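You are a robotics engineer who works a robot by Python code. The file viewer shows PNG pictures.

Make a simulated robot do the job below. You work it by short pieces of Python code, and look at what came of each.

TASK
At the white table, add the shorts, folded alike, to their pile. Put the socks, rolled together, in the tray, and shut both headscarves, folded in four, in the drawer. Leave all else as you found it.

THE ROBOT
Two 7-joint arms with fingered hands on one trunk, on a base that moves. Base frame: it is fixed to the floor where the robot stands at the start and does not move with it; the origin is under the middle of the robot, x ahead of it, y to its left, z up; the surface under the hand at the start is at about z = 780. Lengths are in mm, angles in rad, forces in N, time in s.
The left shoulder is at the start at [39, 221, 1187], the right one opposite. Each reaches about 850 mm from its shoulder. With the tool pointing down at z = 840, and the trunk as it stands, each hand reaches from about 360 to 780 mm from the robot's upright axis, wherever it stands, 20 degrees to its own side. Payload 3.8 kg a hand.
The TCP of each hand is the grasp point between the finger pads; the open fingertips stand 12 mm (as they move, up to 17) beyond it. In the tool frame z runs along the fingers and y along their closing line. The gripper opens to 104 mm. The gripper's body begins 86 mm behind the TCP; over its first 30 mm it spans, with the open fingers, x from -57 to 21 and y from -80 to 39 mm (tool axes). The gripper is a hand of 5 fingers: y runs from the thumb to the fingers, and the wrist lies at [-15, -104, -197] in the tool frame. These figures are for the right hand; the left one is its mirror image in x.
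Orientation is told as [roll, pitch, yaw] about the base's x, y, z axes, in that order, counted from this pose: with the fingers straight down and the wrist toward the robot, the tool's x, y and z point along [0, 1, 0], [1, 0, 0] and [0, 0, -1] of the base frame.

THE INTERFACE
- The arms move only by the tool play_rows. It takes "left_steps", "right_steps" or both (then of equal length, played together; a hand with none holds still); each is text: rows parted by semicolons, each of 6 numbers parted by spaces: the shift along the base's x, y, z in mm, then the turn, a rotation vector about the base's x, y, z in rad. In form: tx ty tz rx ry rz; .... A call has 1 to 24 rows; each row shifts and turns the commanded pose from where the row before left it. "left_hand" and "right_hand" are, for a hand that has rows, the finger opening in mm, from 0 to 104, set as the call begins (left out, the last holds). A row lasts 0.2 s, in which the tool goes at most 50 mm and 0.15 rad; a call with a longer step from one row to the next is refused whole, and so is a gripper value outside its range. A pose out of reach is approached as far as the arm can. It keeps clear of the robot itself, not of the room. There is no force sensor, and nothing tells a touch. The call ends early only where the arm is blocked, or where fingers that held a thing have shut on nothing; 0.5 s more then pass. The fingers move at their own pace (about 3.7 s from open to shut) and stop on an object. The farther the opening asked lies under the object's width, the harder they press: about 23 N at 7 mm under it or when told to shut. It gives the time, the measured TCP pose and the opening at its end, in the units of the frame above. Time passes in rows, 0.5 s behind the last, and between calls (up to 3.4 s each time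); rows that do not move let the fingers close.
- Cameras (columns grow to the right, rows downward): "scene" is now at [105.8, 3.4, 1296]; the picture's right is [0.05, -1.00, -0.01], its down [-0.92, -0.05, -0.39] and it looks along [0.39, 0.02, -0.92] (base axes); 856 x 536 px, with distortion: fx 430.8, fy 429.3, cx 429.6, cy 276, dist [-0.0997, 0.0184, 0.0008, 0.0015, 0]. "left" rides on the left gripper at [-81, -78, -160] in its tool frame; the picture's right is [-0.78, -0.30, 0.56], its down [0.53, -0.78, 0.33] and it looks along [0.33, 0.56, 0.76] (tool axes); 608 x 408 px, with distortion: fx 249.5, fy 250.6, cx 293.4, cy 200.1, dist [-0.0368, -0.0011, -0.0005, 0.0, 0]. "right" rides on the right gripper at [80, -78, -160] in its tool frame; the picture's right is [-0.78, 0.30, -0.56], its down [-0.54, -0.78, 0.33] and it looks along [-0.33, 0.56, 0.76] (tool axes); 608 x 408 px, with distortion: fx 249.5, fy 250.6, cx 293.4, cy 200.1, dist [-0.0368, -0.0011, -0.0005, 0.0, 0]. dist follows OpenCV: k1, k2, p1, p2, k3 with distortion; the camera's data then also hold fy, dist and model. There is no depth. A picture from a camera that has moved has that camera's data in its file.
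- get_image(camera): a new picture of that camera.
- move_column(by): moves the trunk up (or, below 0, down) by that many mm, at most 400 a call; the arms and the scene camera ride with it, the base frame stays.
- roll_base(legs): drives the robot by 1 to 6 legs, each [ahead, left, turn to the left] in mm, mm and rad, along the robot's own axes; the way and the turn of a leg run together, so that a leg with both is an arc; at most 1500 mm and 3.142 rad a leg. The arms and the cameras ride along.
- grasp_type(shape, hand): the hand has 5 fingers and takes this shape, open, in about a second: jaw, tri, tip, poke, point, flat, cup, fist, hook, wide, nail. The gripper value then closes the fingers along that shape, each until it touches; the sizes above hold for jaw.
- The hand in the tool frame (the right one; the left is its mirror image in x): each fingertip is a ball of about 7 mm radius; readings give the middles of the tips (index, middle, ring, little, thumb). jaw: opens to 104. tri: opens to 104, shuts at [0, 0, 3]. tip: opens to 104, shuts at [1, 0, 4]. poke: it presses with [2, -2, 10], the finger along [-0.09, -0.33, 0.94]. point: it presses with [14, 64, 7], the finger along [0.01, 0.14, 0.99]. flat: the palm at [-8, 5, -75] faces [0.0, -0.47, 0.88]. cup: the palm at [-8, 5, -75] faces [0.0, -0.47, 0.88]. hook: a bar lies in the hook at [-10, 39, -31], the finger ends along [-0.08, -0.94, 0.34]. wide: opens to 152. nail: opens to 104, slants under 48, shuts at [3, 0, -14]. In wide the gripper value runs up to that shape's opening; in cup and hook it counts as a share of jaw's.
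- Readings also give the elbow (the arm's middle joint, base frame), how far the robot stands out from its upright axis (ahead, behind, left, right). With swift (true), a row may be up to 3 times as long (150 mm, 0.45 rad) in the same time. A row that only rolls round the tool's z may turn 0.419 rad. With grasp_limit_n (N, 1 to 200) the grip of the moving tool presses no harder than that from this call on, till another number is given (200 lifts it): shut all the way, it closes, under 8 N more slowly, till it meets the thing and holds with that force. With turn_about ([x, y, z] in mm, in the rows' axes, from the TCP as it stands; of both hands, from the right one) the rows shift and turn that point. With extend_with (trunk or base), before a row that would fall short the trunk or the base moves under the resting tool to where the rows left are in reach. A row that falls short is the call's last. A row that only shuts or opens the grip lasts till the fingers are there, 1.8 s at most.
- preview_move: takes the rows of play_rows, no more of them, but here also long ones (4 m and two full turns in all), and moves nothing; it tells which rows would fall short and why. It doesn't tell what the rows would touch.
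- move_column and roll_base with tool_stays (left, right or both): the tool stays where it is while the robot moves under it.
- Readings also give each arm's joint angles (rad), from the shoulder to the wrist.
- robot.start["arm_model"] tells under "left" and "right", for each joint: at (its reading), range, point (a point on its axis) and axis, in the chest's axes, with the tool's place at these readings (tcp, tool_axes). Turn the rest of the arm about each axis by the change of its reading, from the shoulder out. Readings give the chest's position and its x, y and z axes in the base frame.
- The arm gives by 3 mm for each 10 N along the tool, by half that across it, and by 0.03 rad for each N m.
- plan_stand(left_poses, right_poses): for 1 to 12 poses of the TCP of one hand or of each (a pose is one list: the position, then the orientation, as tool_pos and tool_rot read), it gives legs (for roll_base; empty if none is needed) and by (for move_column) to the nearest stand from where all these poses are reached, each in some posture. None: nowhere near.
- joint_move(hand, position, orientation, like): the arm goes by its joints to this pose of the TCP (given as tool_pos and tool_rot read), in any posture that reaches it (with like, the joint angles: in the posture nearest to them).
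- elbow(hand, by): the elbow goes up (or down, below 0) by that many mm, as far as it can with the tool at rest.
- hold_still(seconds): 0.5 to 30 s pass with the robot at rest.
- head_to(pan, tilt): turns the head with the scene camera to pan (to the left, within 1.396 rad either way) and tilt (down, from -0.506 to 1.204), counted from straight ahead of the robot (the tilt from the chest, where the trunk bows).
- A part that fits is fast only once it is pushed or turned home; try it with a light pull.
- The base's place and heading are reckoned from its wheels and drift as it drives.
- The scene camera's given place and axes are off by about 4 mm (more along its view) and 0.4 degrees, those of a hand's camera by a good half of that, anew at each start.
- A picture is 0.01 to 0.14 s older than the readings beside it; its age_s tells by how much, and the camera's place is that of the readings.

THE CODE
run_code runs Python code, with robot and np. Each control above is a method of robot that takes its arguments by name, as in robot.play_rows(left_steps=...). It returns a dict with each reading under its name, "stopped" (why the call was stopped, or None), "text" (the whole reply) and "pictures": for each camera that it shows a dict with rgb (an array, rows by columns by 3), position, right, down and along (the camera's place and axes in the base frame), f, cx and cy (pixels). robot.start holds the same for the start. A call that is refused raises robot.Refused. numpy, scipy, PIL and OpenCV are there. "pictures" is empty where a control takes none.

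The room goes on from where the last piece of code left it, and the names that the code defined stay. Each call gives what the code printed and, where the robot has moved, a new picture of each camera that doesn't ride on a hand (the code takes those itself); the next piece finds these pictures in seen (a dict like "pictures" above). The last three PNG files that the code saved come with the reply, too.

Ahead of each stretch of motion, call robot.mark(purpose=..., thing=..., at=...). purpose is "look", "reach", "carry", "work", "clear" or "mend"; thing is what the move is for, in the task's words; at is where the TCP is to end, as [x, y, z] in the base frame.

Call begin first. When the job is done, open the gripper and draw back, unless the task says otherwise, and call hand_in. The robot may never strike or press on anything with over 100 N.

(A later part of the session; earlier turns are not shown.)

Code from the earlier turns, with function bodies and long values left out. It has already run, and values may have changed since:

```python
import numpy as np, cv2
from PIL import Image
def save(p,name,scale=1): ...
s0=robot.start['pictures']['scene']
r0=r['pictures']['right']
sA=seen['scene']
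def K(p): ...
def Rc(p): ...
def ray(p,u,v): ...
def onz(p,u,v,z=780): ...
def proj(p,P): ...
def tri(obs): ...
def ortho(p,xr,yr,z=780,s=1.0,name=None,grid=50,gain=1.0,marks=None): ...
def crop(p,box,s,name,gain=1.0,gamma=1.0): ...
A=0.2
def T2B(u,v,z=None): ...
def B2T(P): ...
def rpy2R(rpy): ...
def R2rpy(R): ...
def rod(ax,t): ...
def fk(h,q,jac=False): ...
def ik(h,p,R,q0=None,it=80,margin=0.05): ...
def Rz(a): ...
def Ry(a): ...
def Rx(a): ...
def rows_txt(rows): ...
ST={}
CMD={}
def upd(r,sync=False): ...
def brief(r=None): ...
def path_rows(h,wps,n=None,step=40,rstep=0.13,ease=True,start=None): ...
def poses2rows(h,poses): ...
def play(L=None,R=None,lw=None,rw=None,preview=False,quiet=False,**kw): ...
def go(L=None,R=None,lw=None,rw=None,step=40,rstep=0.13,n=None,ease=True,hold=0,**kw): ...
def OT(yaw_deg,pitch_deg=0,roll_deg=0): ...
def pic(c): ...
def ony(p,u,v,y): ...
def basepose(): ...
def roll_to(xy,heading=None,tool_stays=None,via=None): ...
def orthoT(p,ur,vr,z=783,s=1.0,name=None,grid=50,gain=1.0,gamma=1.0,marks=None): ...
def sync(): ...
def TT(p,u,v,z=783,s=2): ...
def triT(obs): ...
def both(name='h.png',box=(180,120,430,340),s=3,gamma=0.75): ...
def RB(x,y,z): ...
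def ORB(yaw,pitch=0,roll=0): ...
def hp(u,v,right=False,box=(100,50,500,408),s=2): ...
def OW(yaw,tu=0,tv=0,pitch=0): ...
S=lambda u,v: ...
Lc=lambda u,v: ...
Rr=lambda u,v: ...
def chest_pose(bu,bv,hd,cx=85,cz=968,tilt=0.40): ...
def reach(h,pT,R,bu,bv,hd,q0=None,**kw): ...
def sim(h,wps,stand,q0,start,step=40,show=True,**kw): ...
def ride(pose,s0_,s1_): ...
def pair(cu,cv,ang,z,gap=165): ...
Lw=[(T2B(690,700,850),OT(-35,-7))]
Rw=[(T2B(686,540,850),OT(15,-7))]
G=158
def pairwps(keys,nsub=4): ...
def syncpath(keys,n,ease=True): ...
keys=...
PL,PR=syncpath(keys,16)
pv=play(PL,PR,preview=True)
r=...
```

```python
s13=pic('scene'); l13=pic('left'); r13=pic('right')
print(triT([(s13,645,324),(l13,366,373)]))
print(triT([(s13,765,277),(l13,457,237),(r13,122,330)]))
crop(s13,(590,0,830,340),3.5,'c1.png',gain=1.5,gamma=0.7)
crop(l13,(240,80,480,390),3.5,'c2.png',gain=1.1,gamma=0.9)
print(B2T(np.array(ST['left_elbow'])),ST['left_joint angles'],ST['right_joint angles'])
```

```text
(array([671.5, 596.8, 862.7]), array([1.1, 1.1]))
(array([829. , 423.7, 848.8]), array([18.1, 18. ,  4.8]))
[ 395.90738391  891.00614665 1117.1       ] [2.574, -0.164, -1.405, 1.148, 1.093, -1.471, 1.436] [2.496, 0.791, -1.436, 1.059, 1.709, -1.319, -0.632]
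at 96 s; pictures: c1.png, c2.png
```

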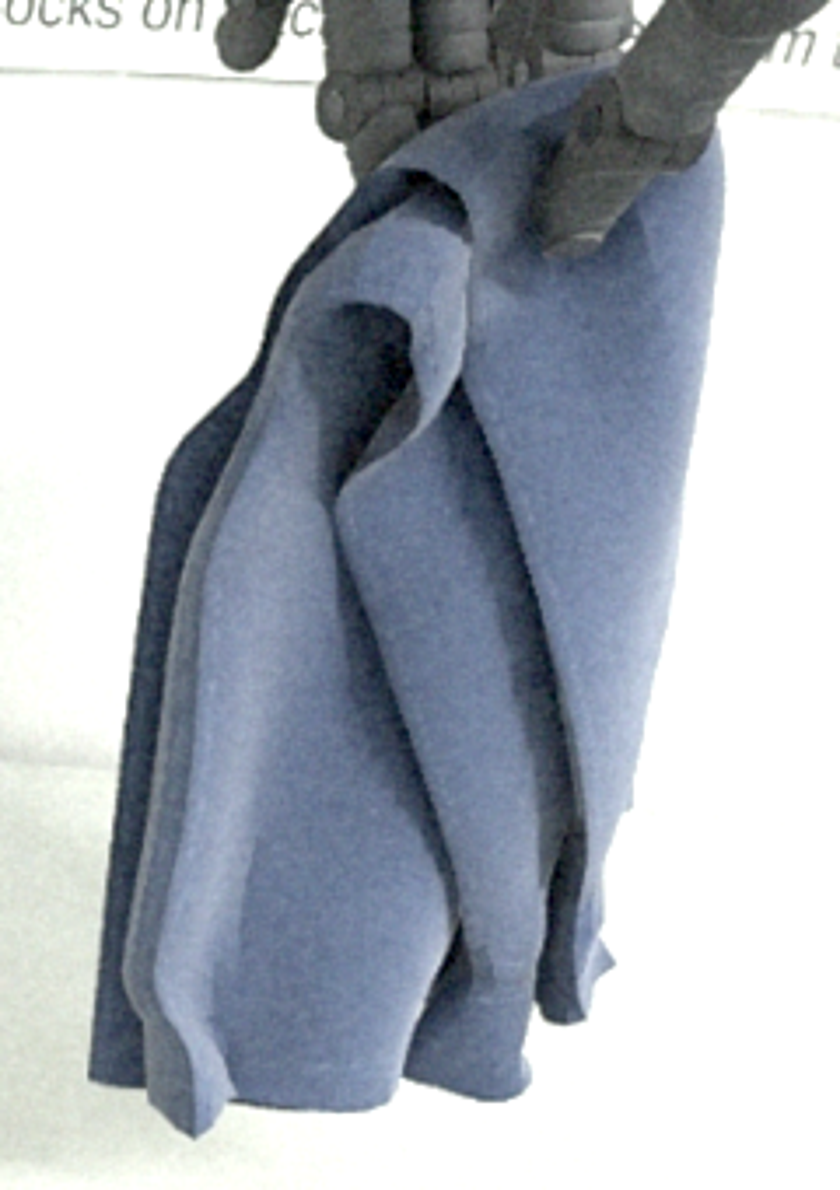

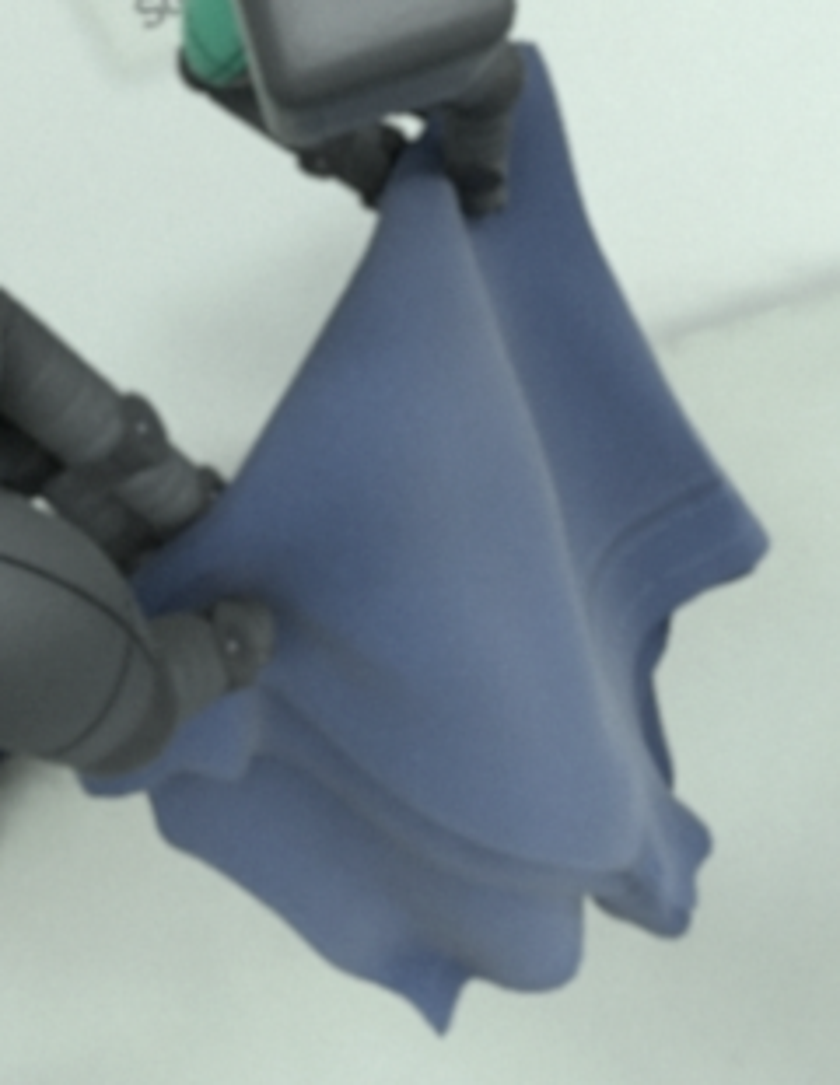

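```python
r=roll_to(T2B(176,775),heading=A+np.radians(31)); sync()
r=robot.head_to(pan=-0.3,tilt=0.15); upd(r)
s14=pic('scene'); l14,r14=both(box=(0,0,608,408),s=1)
print(B2T(np.array(ST['left_elbow'])),B2T(np.r_[basepose()[:2],0]),np.degrees(basepose()[2]-A))
orthoT(s14,(700,1150),(780,1230),z=824,s=1.8,gamma=0.7,name='o.png')
```

```text
left pos [ 594.1 1045.  1087.1] T [ 789.9  906.1 1087.1] rot [-0.231, -0.4, 0.81] w 0.0 err [ 0.1 -0.9 -0.9] elbow [176.9, 1142.9, 1117.0]
right pos [ 748.2 1058.7 1090.3] T [ 943.6  889.  1090.3] rot [-0.442, -0.12, 1.592] w 0.0 err [-3.2 -1.3  2.3] elbow [527.0, 712.9, 1069.0]
t 97.8 base [19.3, 797.1, 0.746] chest [80.1, 853.4, 968.6] stopped None
[ 401.53089595 1084.85295759 1116.9       ] [177.53022264 777.63103722   0.        ] 31.28349561414295
at 100 s; pictures: scene, h.png, o.png
```

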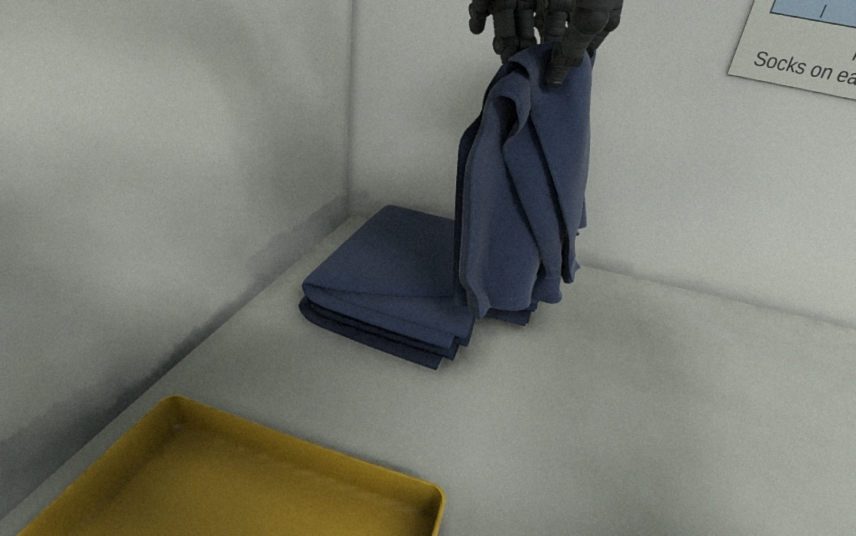

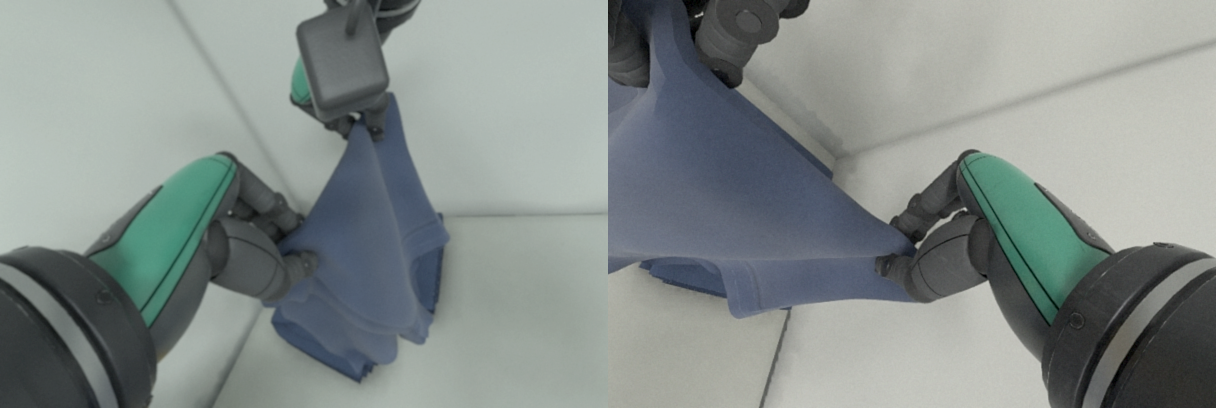

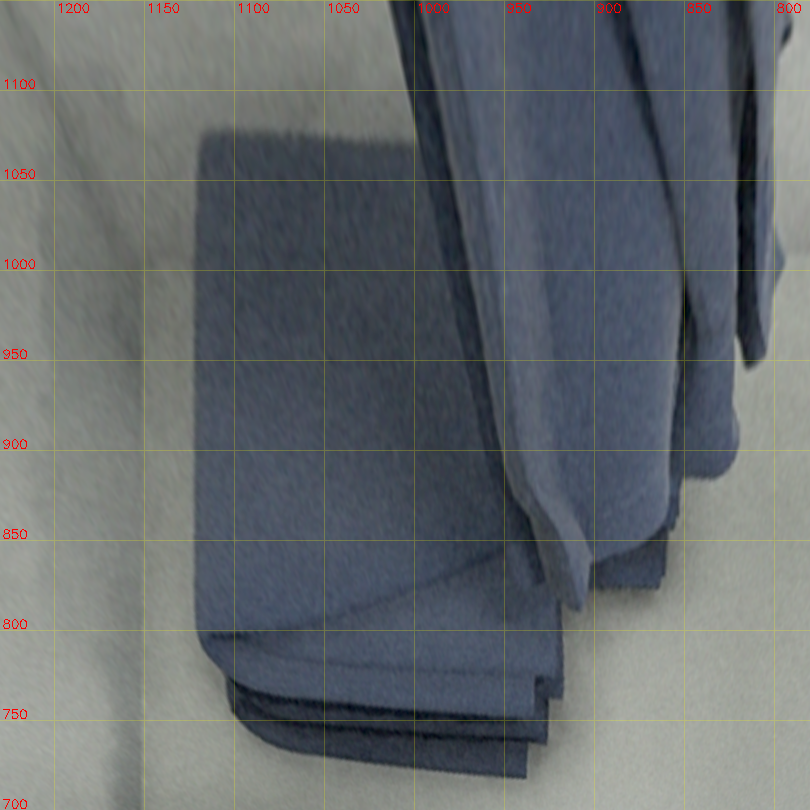

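```python
G=153
keys=[(867,898,84,1088,(35,26,2),(80,26,2)),(930,862,90,1066,(30,30,2),(78,26,2)),(936,875,90,1030,(32,28,2),(78,24,2)),(938,940,90,985,(38,20,0),(78,22,4))]
PL,PR=syncpath(keys,12)
keys2=[keys[-1],(938,1015,90,925,(45,12,0),(78,22,8)),(938,1070,90,878,(50,8,0),(76,24,12)),(938,1088,90,858,(50,8,0),(76,25,14))]
PL2,PR2=syncpath(keys2,10)
pv=play(PL+PL2,PR+PR2,preview=True)
if 'every row' in pv['text']:
    r=play(PL,PR); print(B2T(np.array(ST['left_elbow'])))
    s15=pic('scene'); l15,r15=both(box=(0,0,608,408),s=1)
    crop(s15,(280,100,640,400),3.5,'c1.png',gain=1.5,gamma=0.7)
```

```text
left hand would fall short: row 5 (row 5: the arm would meet the robot's body; short by 19.0 mm and 0.017 rad; another posture of the arm reaches the last pose; with extend_with the robot looks for a place from which the rows are in reach)
at 103 s; pictures: scene
```

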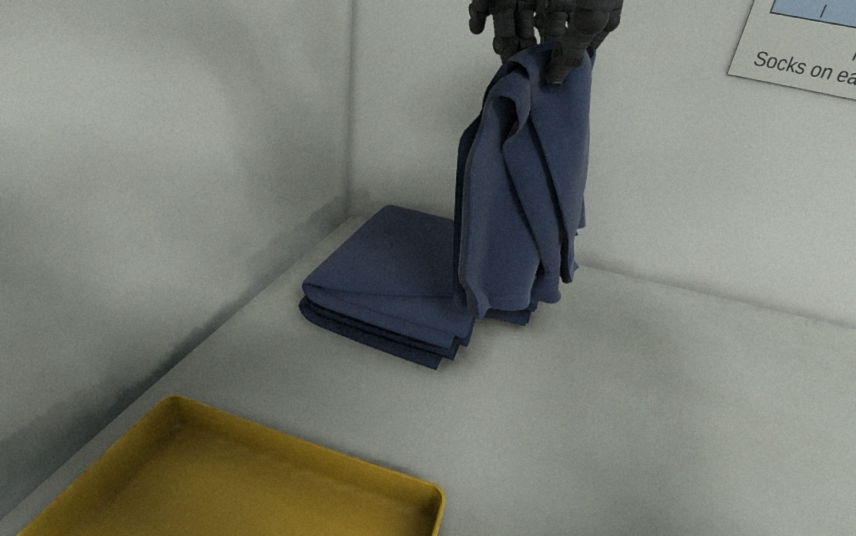

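```python
for v0,yl in [(872,30),(878,28),(884,25),(890,25)]:
    keys=[(867,898,84,1088,(35,26,2),(80,26,2)),(925,v0,90,1060,(yl,30,0),(78,26,2)),(932,v0+12,90,1022,(yl+2,27,0),(78,24,2)),(938,950,90,975,(38,20,0),(78,22,4))]
    PL,PR=syncpath(keys,12)
    keys2=[keys[-1],(938,1015,90,922,(45,12,0),(78,22,8)),(938,1070,90,878,(50,8,0),(76,24,12)),(938,1088,90,858,(50,8,0),(76,25,14))]
    PL2,PR2=syncpath(keys2,10)
    pv=play(PL+PL2,PR+PR2,preview=True)
    if 'every row' in pv['text']: break
if 'every row' in pv['text']:
    print(v0)
    r=play(PL,PR); print(B2T(np.array(ST['left_elbow'])))
    s15=pic('scene'); l15,r15=both(box=(0,0,608,408),s=1)
    crop(s15,(280,100,640,400),3.5,'c1.png',gain=1.5,gamma=0.7)
```

```text
every row is in reach
872
left pos [ 655.7 1105.2  974.2] T [862.2 952.9 974.2] rot [-0.218, -0.274, 0.897] w 0.0 err [ 0.1  3.  -0.8] elbow [215.0, 1134.1, 1055.0]
right pos [ 805.4 1134.2  974.7] T [1014.7  951.6  974.7] rot [-0.367, -0.138, 1.6] w 0.0 err [-0.1  1.6 -0.3] elbow [531.9, 789.0, 1028.2]
t 105.7 base [19.4, 797.4, 0.746] chest [80.4, 855.3, 967.7] stopped None
[ 436.02520229 1068.77959981 1055.        ]
at 106 s; pictures: scene, h.png, c1.png
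```

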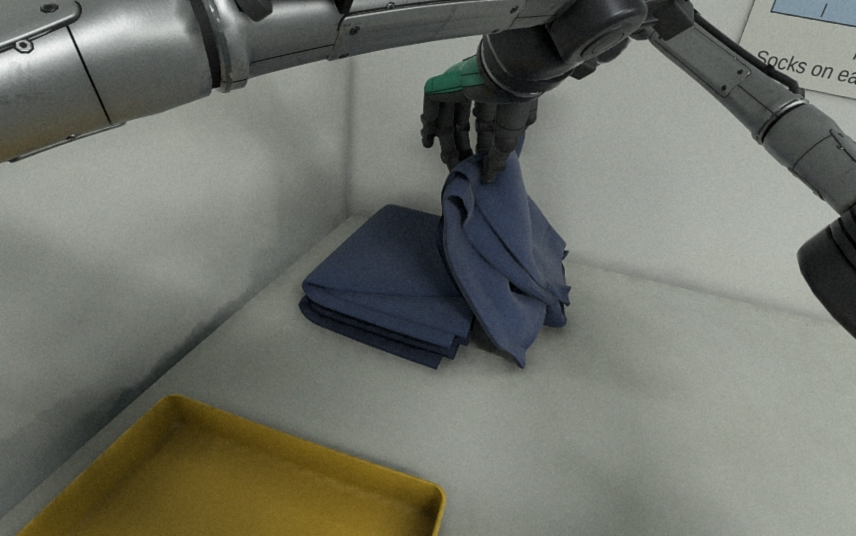

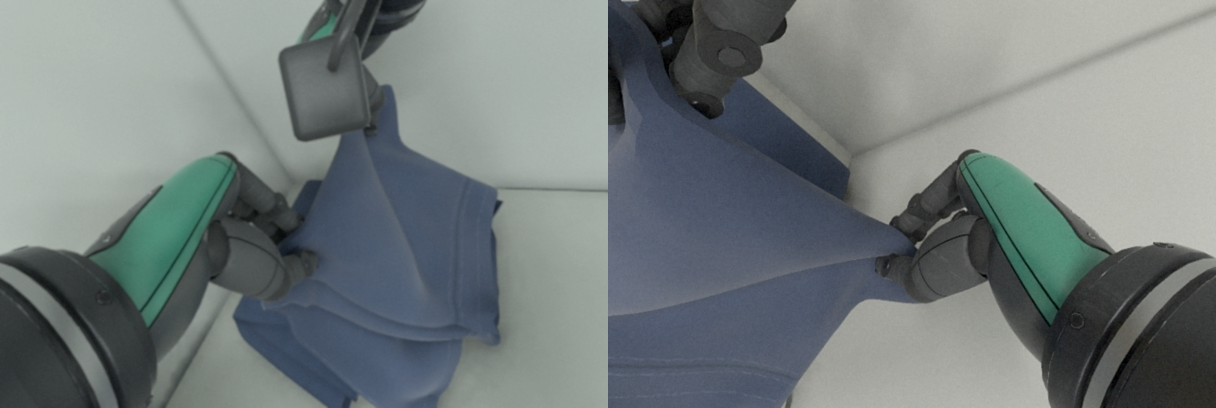

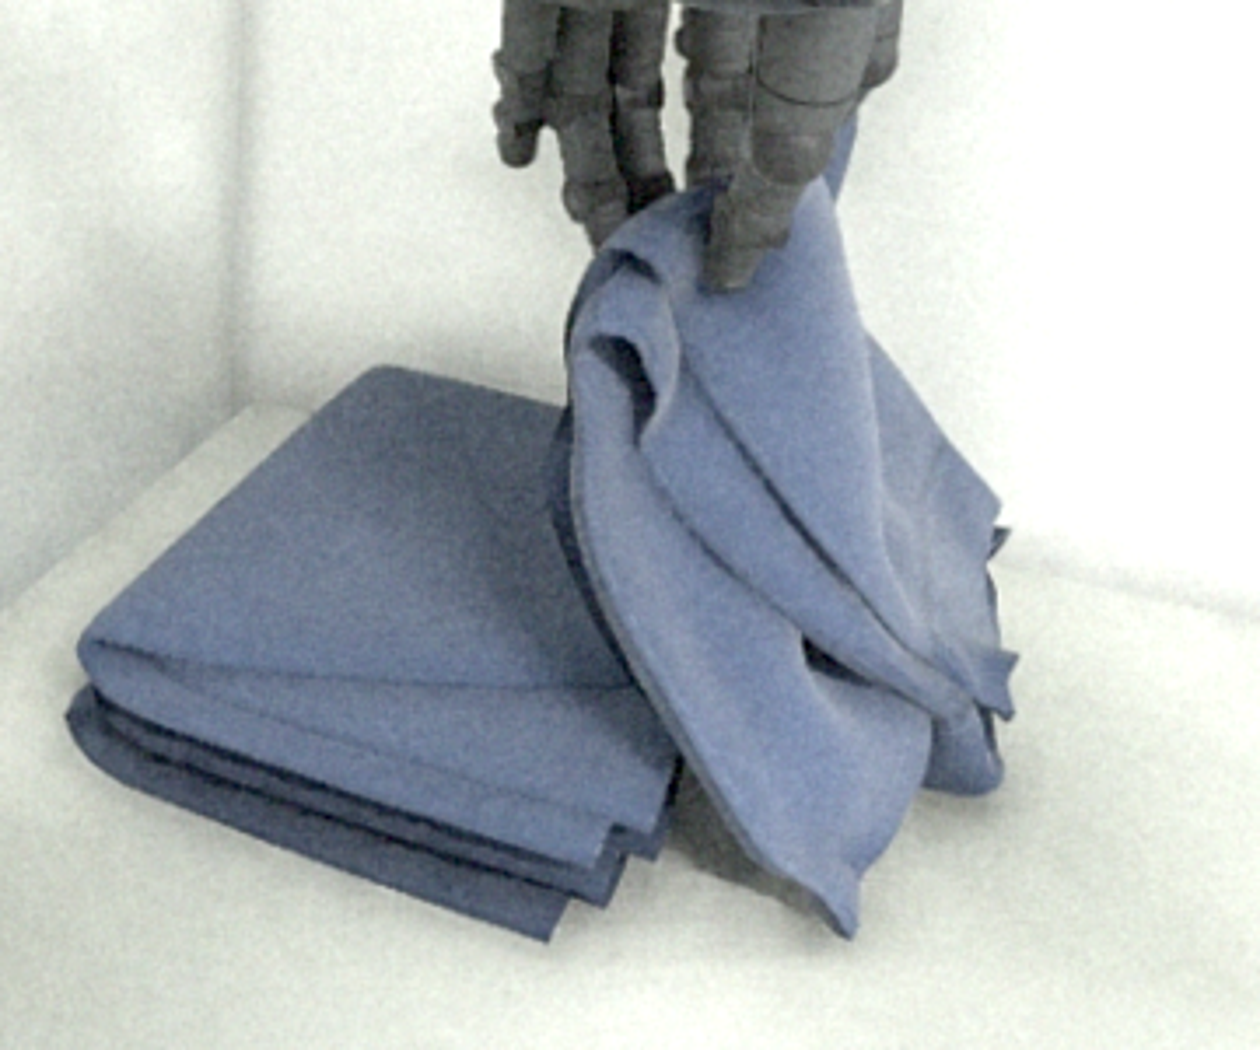

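```python
keys2=[keys[-1],(938,1015,90,922,(47,8,0),(78,20,8)),(938,1070,90,878,(52,3,0),(78,21,14)),(938,1088,90,858,(52,3,0),(78,22,16))]
PL2,PR2=syncpath(keys2,10)
pv=play(PL2,PR2,preview=True)
if 'every row' not in pv['text']:
    keys2=[keys[-1],(938,1015,90,922,(45,12,0),(78,22,8)),(938,1070,90,878,(50,8,0),(76,24,12)),(938,1088,90,858,(50,8,0),(76,25,14))]
    PL2,PR2=syncpath(keys2,10); pv=play(PL2,PR2,preview=True)
if 'every row' in pv['text']:
    r=play(PL2,PR2); print(B2T(np.array(ST['left_elbow'])))
    s15=pic('scene'); l15,r15=both(box=(0,0,608,408),s=1)
    crop(s15,(260,130,620,400),3.5,'c1.png',gain=1.5,gamma=0.7)
```

```text
every row is in reach
left pos [ 627.8 1237.9  857.8] T [ 861.2 1088.5  857.8] rot [-0.042, -0.033, 1.105] w 0.0 err [-0.4  0.4 -0.2] elbow [232.1, 1129.1, 1000.2]
right pos [ 778.1 1267.3  859.7] T [1014.4 1087.5  859.7] rot [-0.337, -0.332, 1.669] w 0.0 err [-0.  -0.6  1.7] elbow [495.9, 888.1, 972.0]
t 108.2 base [19.4, 797.4, 0.746] chest [80.0, 854.2, 967.9] stopped None
[ 451.79099412 1060.48202136 1000.2       ]
at 109 s; pictures: scene, h.png, c1.png
```

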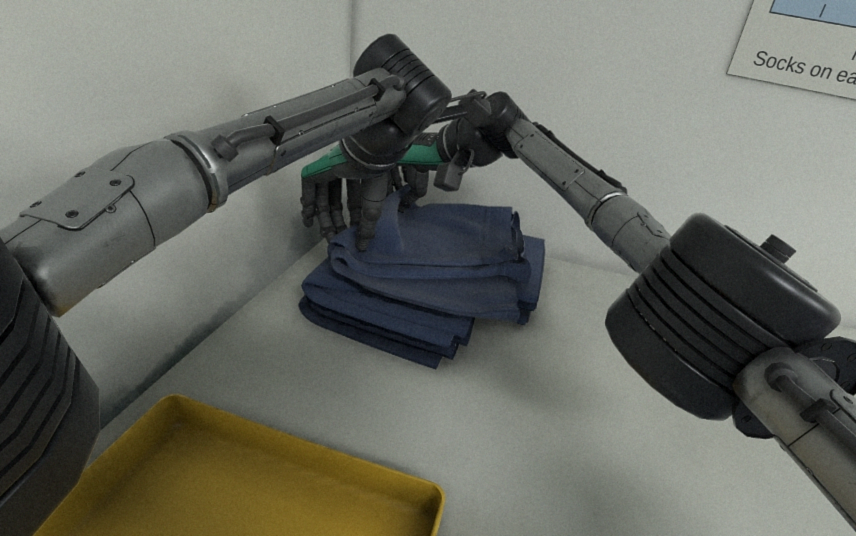

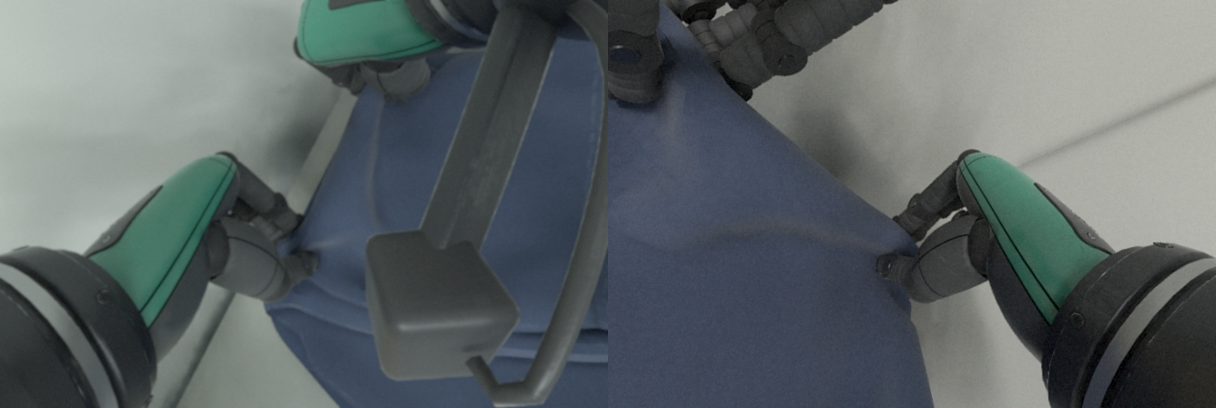

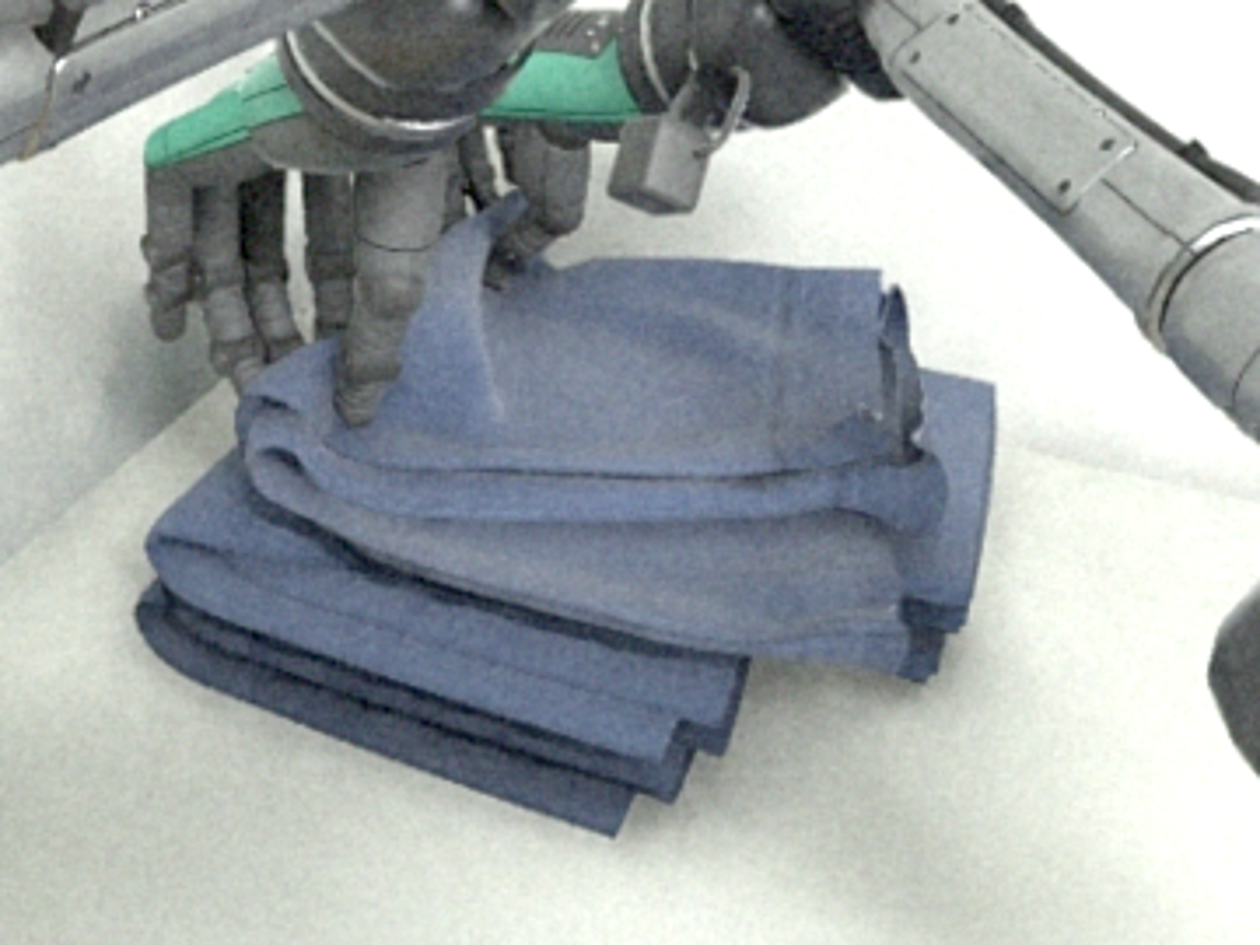

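```python
a=orthoT(s15,(700,1150),(780,1230),z=832,s=1.8,gamma=0.7); b=orthoT(l15,(700,1150),(780,1230),z=835,s=1.8,gamma=0.7)
Image.fromarray(np.hstack([a,b])).save('o.png')
```

```text
at 109 s; pictures: o.png
```

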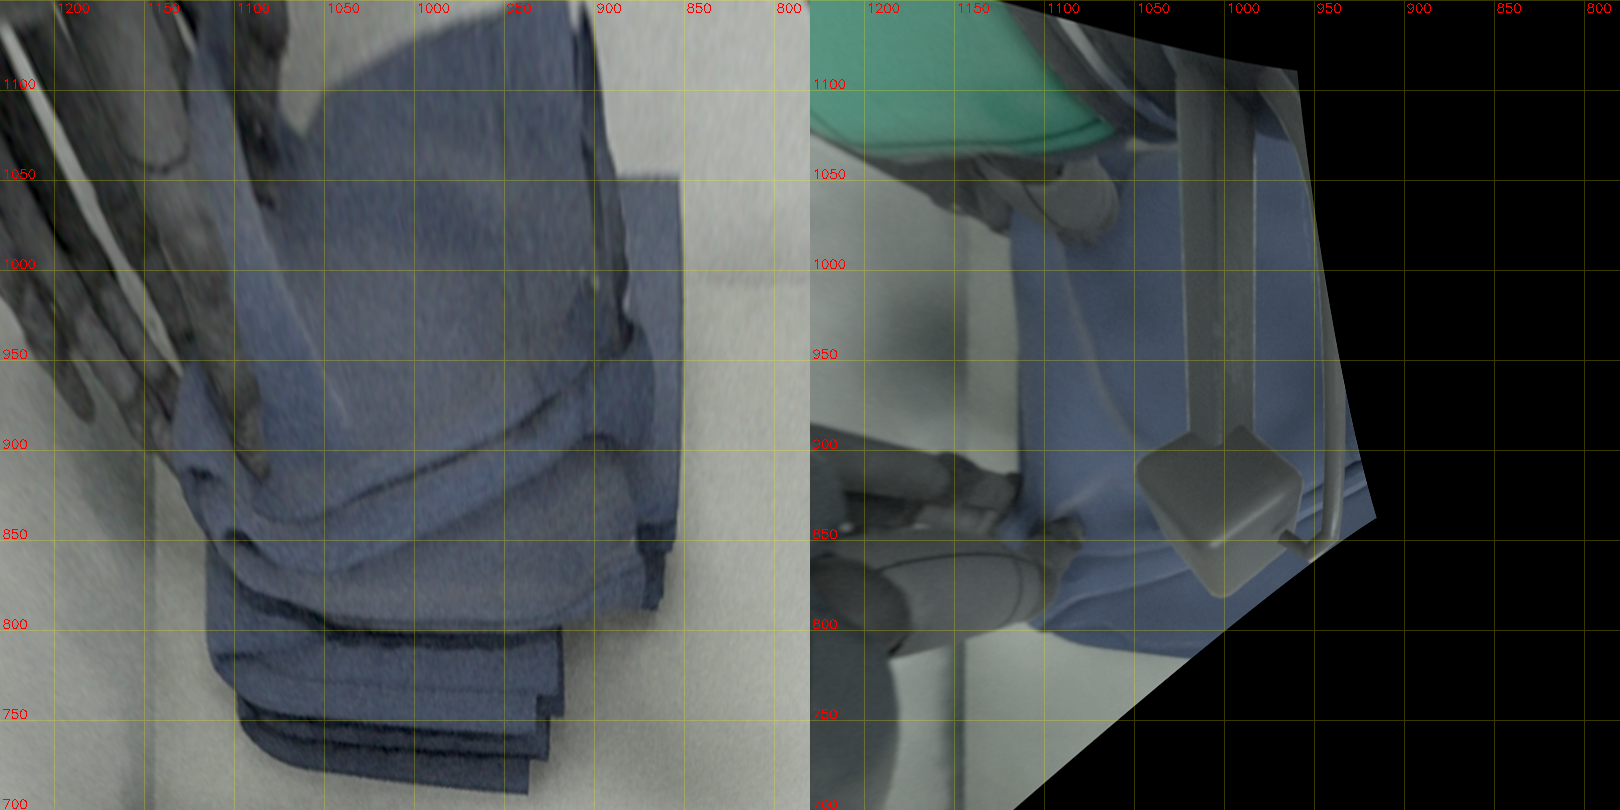

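```python
robot.mark(purpose='clear',thing='shorts',at=list(T2B(860,950,960)))
Lw=[(T2B(858,1102,862),None),(T2B(856,1106,890),None),(T2B(850,1070,940),OW(45,5,0)),(T2B(800,940,970),OW(25,8,0))]
Rw=[(T2B(1012,1100,862),None),(T2B(1008,1100,892),None),(T2B(990,1020,945),OW(75,20,10)),(T2B(920,780,970),OW(55,10,0))]
pv=go(L=Lw,R=Rw,preview=True,step=25)
if 'every row' in pv['text']:
    r=go(L=[(CMD['left'][0],None)],R=[(CMD['right'][0],None)],lw=40,rw=40,n=1,quiet=True)
    r=go(L=Lw[:2],R=Rw[:2],step=15,quiet=True)
    r=go(L=Lw[2:],R=Rw[2:],step=35); print(B2T(np.array(ST['left_elbow'])))
    s16=pic('scene'); l16,r16=both(box=(0,0,608,408),s=1)
    crop(s16,(260,130,620,400),3.5,'c1.png',gain=1.5,gamma=0.7)
```

```text
right hand would fall short: row 1 (row 1: the arm is stretched; short by 8.0 mm and 0.0 rad; another posture of the arm reaches the last pose; with extend_with the robot looks for a place from which the rows are in reach)
at 109 s; pictures: scene
```

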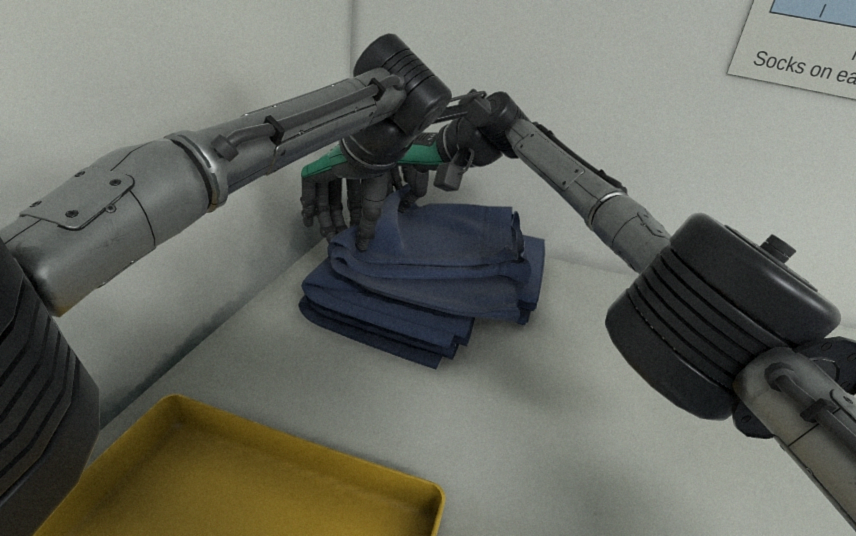

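```python
Lw=[(T2B(856,1100,864),OW(50,5,0)),(T2B(852,1104,895),OW(50,7,0)),(T2B(845,1070,940),OW(45,8,0)),(T2B(800,940,970),OW(25,8,0))]
Rw=[(T2B(1008,1097,864),OW(76,25,17)),(T2B(1002,1098,897),OW(76,26,17)),(T2B(985,1020,945),OW(75,22,10)),(T2B(920,780,970),OW(55,10,0))]
pv=go(L=Lw,R=Rw,preview=True,step=25)
if 'every row' in pv['text']:
    r=go(L=[(CMD['left'][0],None)],R=[(CMD['right'][0],None)],lw=44,rw=44,n=1,quiet=True)
    r=go(L=Lw[:2],R=Rw[:2],step=15,quiet=True)
    r=go(L=Lw[2:],R=Rw[2:],step=35); print(B2T(np.array(ST['left_elbow'])))
    s16=pic('scene'); l16,r16=both(box=(0,0,608,408),s=1)
    crop(s16,(260,130,620,400),3.5,'c1.png',gain=1.5,gamma=0.7)
```

```text
every row is in reach
left pos [ 596.8 1080.7  970. ] T [799.6 940.6 970. ] rot [-0.059, -0.124, 0.644] w 44.1 err [-0.5  0.5  0. ] elbow [191.2, 1167.9, 1074.8]
right pos [746.7 947.5 969.6] T [920.1 780.3 969.6] rot [-0.148, -0.101, 1.168] w 44.8 err [ 0.   0.3 -0.4] elbow [521.0, 598.0, 1002.0]
t 117.6 base [19.5, 797.4, 0.748] chest [80.1, 854.8, 968.3] stopped None
[ 419.41464112 1106.63418021 1074.8       ]
at 118 s; pictures: scene, h.png, c1.png
```

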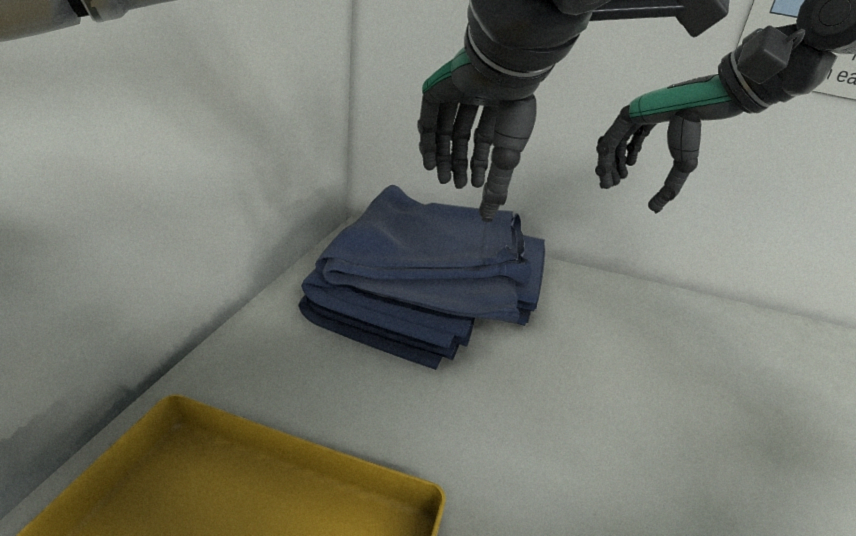

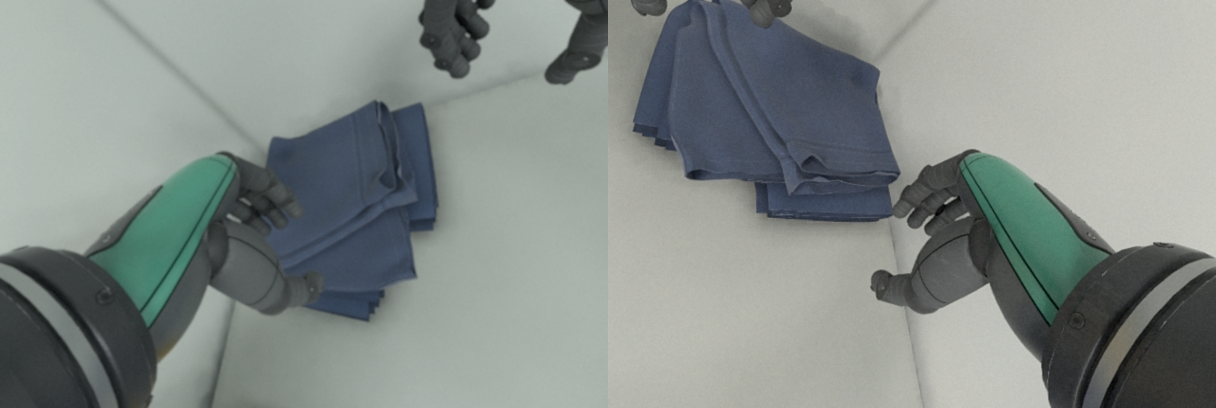

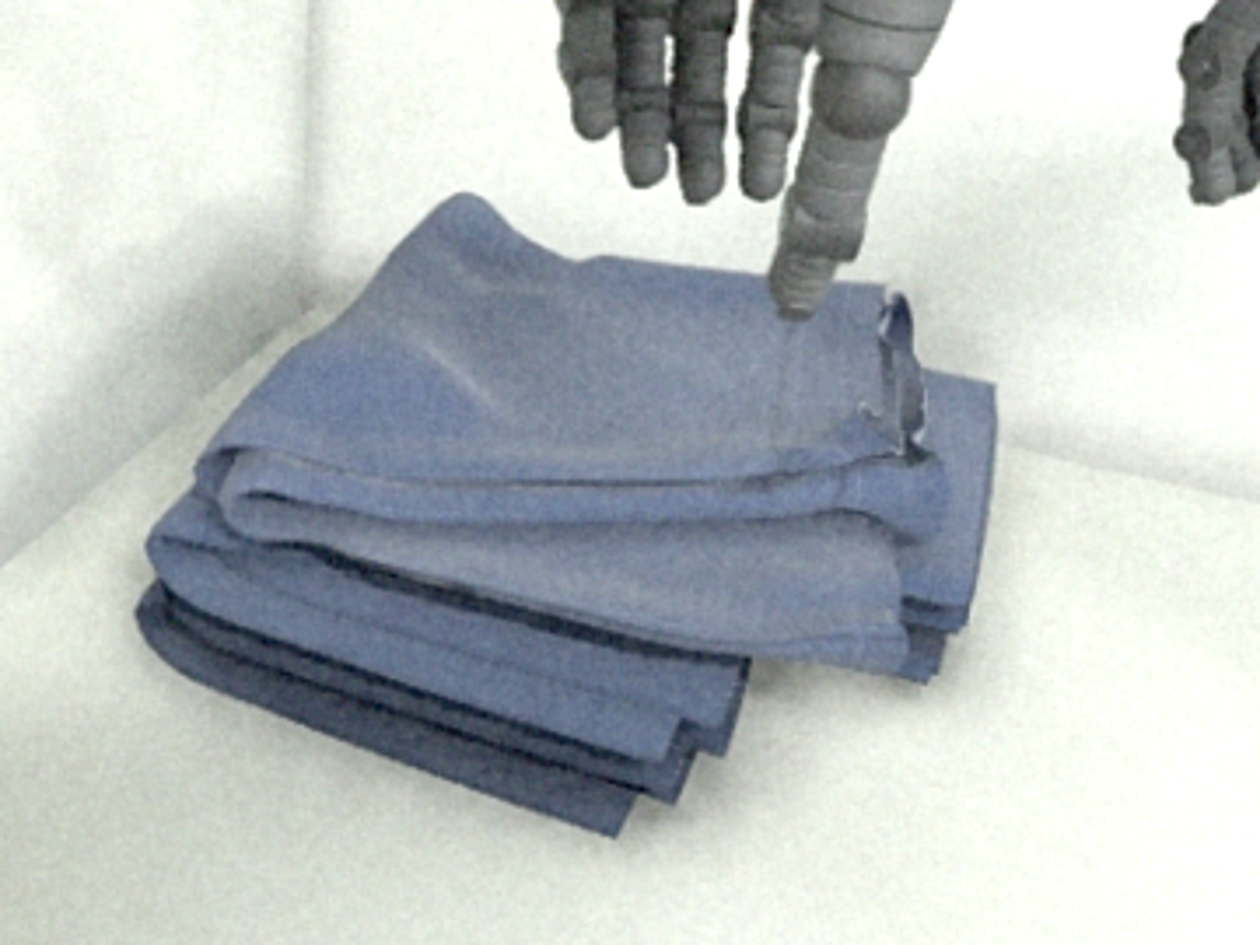

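```python
print('corner',triT([(s16,392,185),(l16,272,137),(r16,272,70)]))
print('waist centre',triT([(s16,516,212),(l16,376,100),(r16,291,174)]))
print('hem corner',triT([(l16,416,277),(r16,78,175)]))
print('pile far right',triT([(s16,545,239),(l16,422,102),(r16,284,215)]))
a=orthoT(r16,(700,1150),(780,1230),z=838,s=1.8,gamma=0.7); b=orthoT(l16,(700,1150),(780,1230),z=838,s=1.8,gamma=0.7)
Image.fromarray(np.hstack([a,b])).save('o.png')
crop(r16,(10,0,320,240),4,'c1.png',gain=1.3,gamma=0.7)
crop(l16,(240,80,460,330),4,'c2.png',gain=1.2,gamma=0.7)
```

```text
corner (array([1064.2, 1109.2,  864.8]), array([1.2, 2.7, 3.8]))
waist centre (array([1059.9,  906.2,  863.9]), array([1.7, 1.8, 0.8]))
hem corner (array([803.3, 875.5, 853.3]), array([1.3, 1.3]))
pile far right (array([1065.1,  850.5,  827.2]), array([0.6, 0.2, 0.4]))
at 118 s; pictures: o.png, c1.png, c2.png
```

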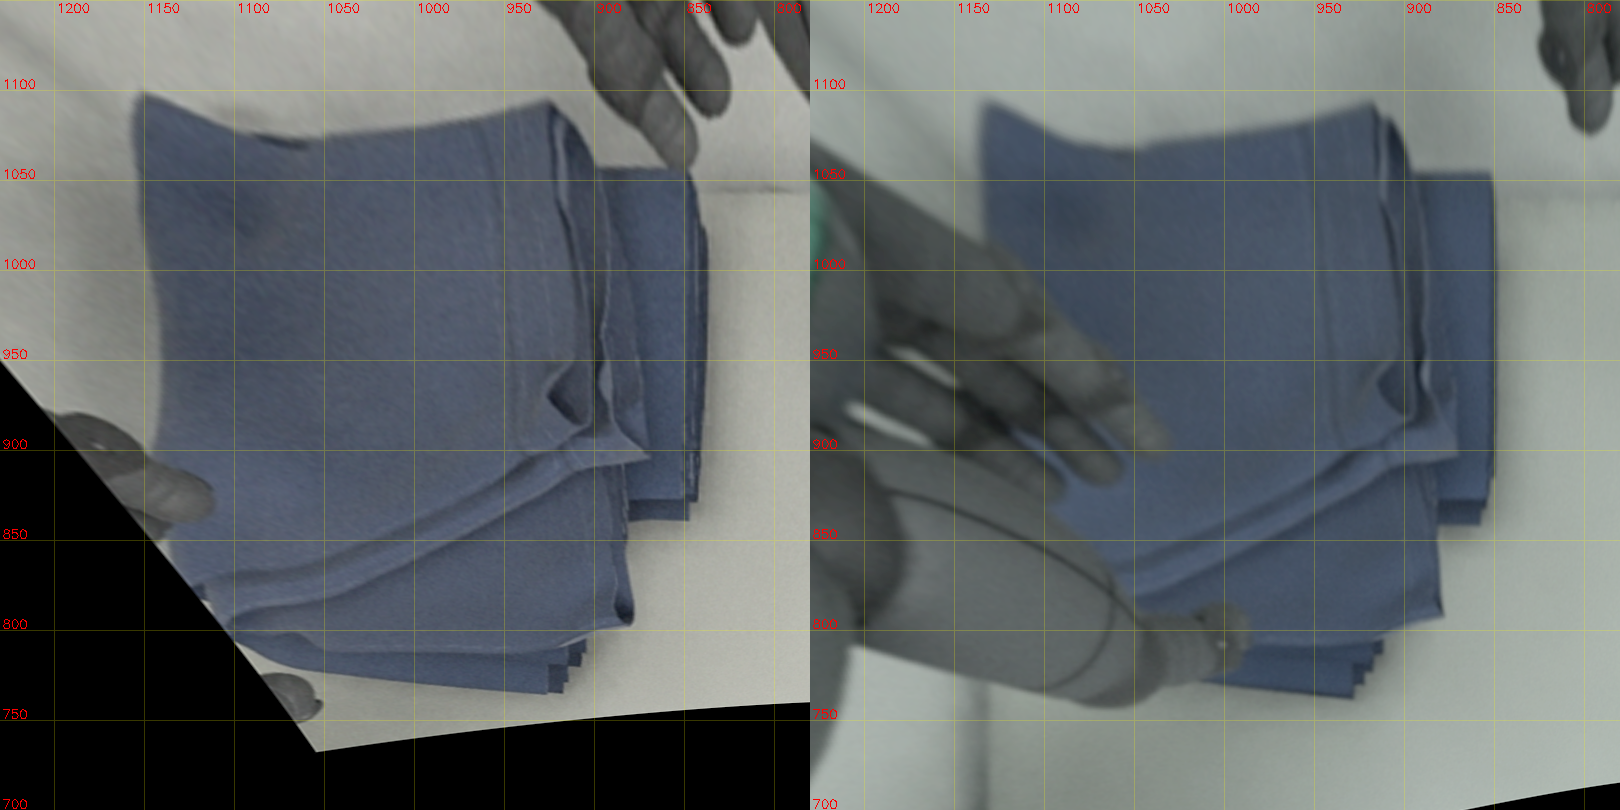

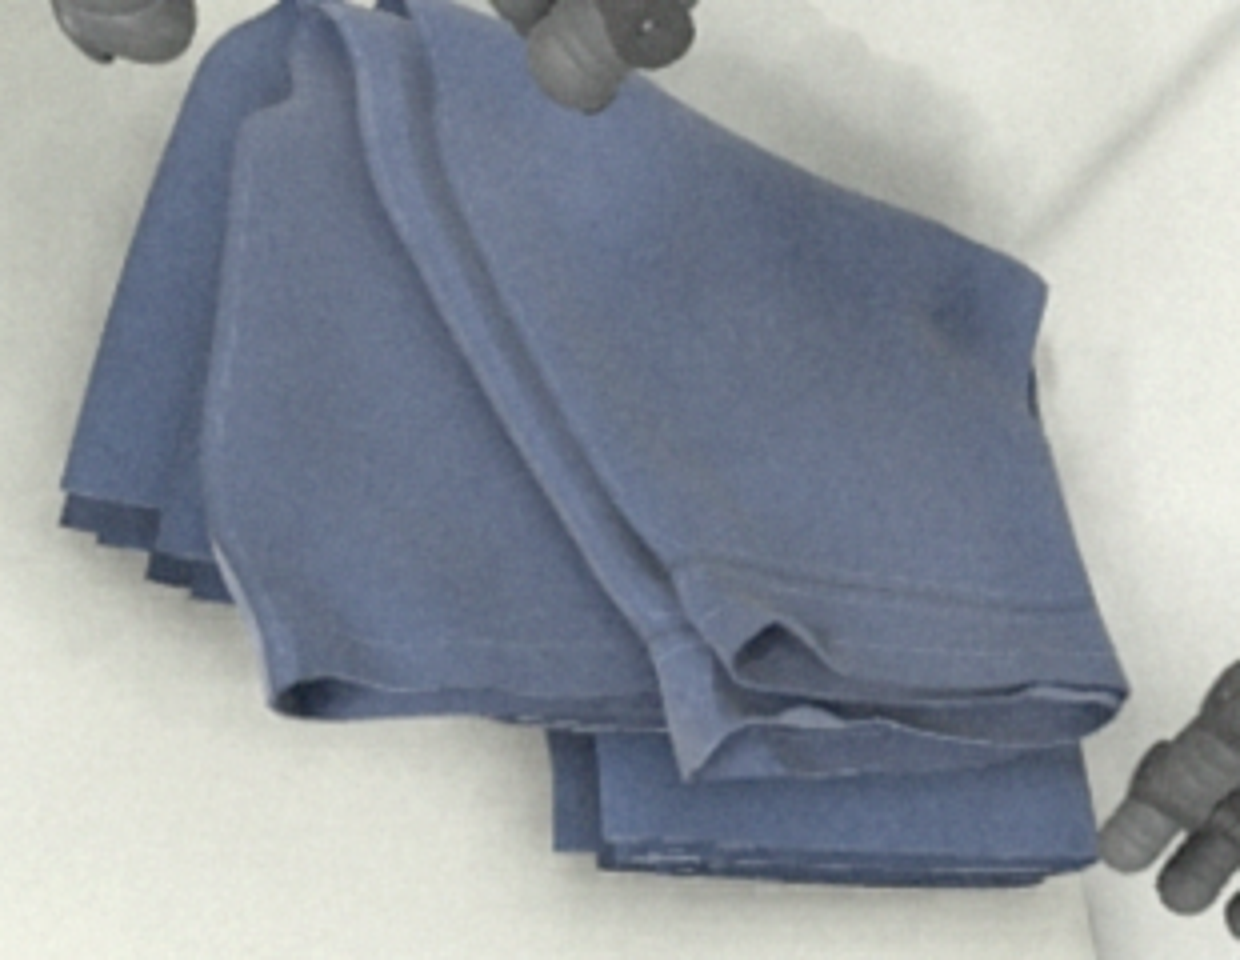

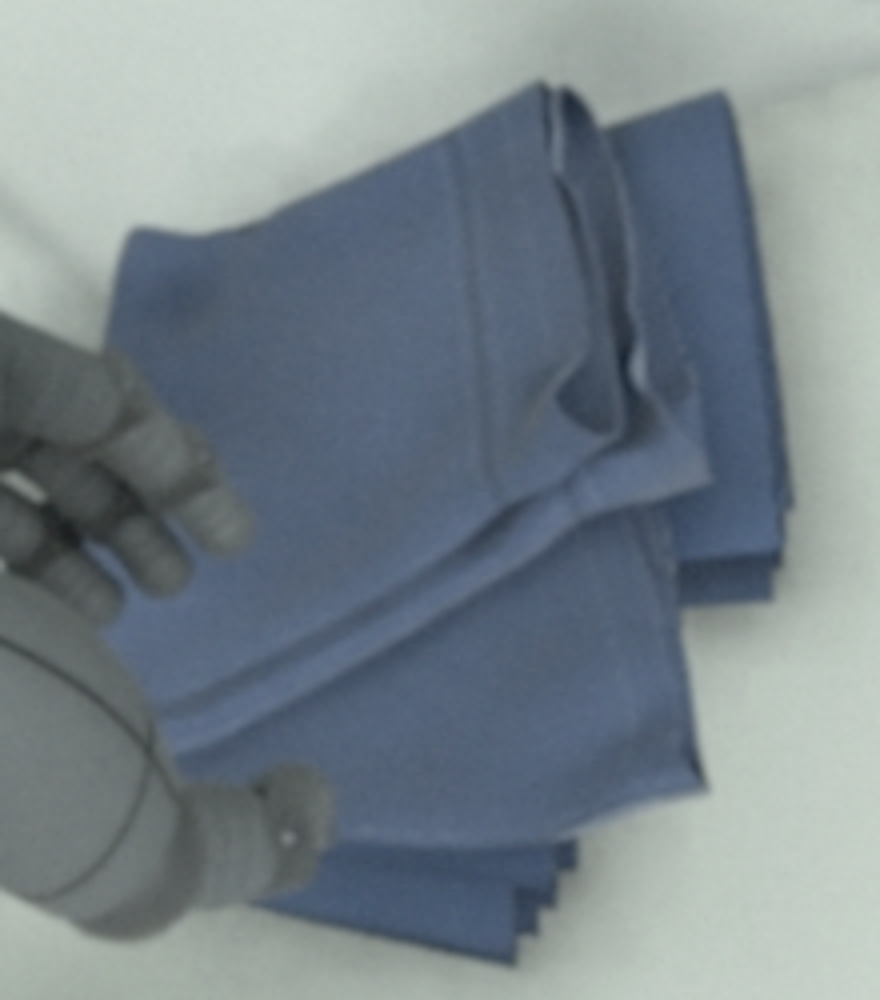

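```python
print('divider far top',triT([(sA,1230/2,355/2),(r0,556/1.5,158/1.5)]))
for nm,u,v in [('near top',1370,410),('near bottom',1305,470)]:
    print(nm,[B2T(onz(s0,u/2,v/2,z)).round(0) for z in (700,780,860,940)])
orthoT(sA,(350,1120),(-450,250),z=782,s=1.5,name='o.png',gamma=0.8)
robot.mark(purpose='reach',thing='socks',at=list(T2B(650,-80,850)))
hd=A+np.radians(14)
r=roll_to(T2B(0,-70),heading=hd,via=[(*T2B(40,560),A+np.radians(24))]); sync()
```

```text
divider far top (array([ 879.1, -437.2,  822.9]), array([1.5, 1.5]))
near top [array([ 420., -494.,  700.]), array([ 378., -430.,  780.]), array([ 335., -366.,  860.]), array([ 293., -302.,  940.])]
near bottom [array([ 373., -417.,  700.]), array([ 337., -363.,  780.]), array([ 301., -309.,  860.]), array([ 265., -256.,  940.])]
left pos [646.5  26.2 970. ] T [ 638.8 -102.8  970. ] rot [-0.06, -0.122, 0.339] w 44.1 err [3.9 0.8 0. ] elbow [285.2, 229.9, 1075.0]
right pos [ 749.1 -145.8  969.2] T [ 705.2 -291.7  969.2] rot [-0.148, -0.098, 0.864] w 44.8 err [ 3.6  0.3 -0.8] elbow [429.2, -411.0, 1003.0]
t 123.7 base [6.7, -72.1, 0.445] chest [85.8, -34.7, 967.8] stopped None
at 124 s; pictures: scene, o.png
```

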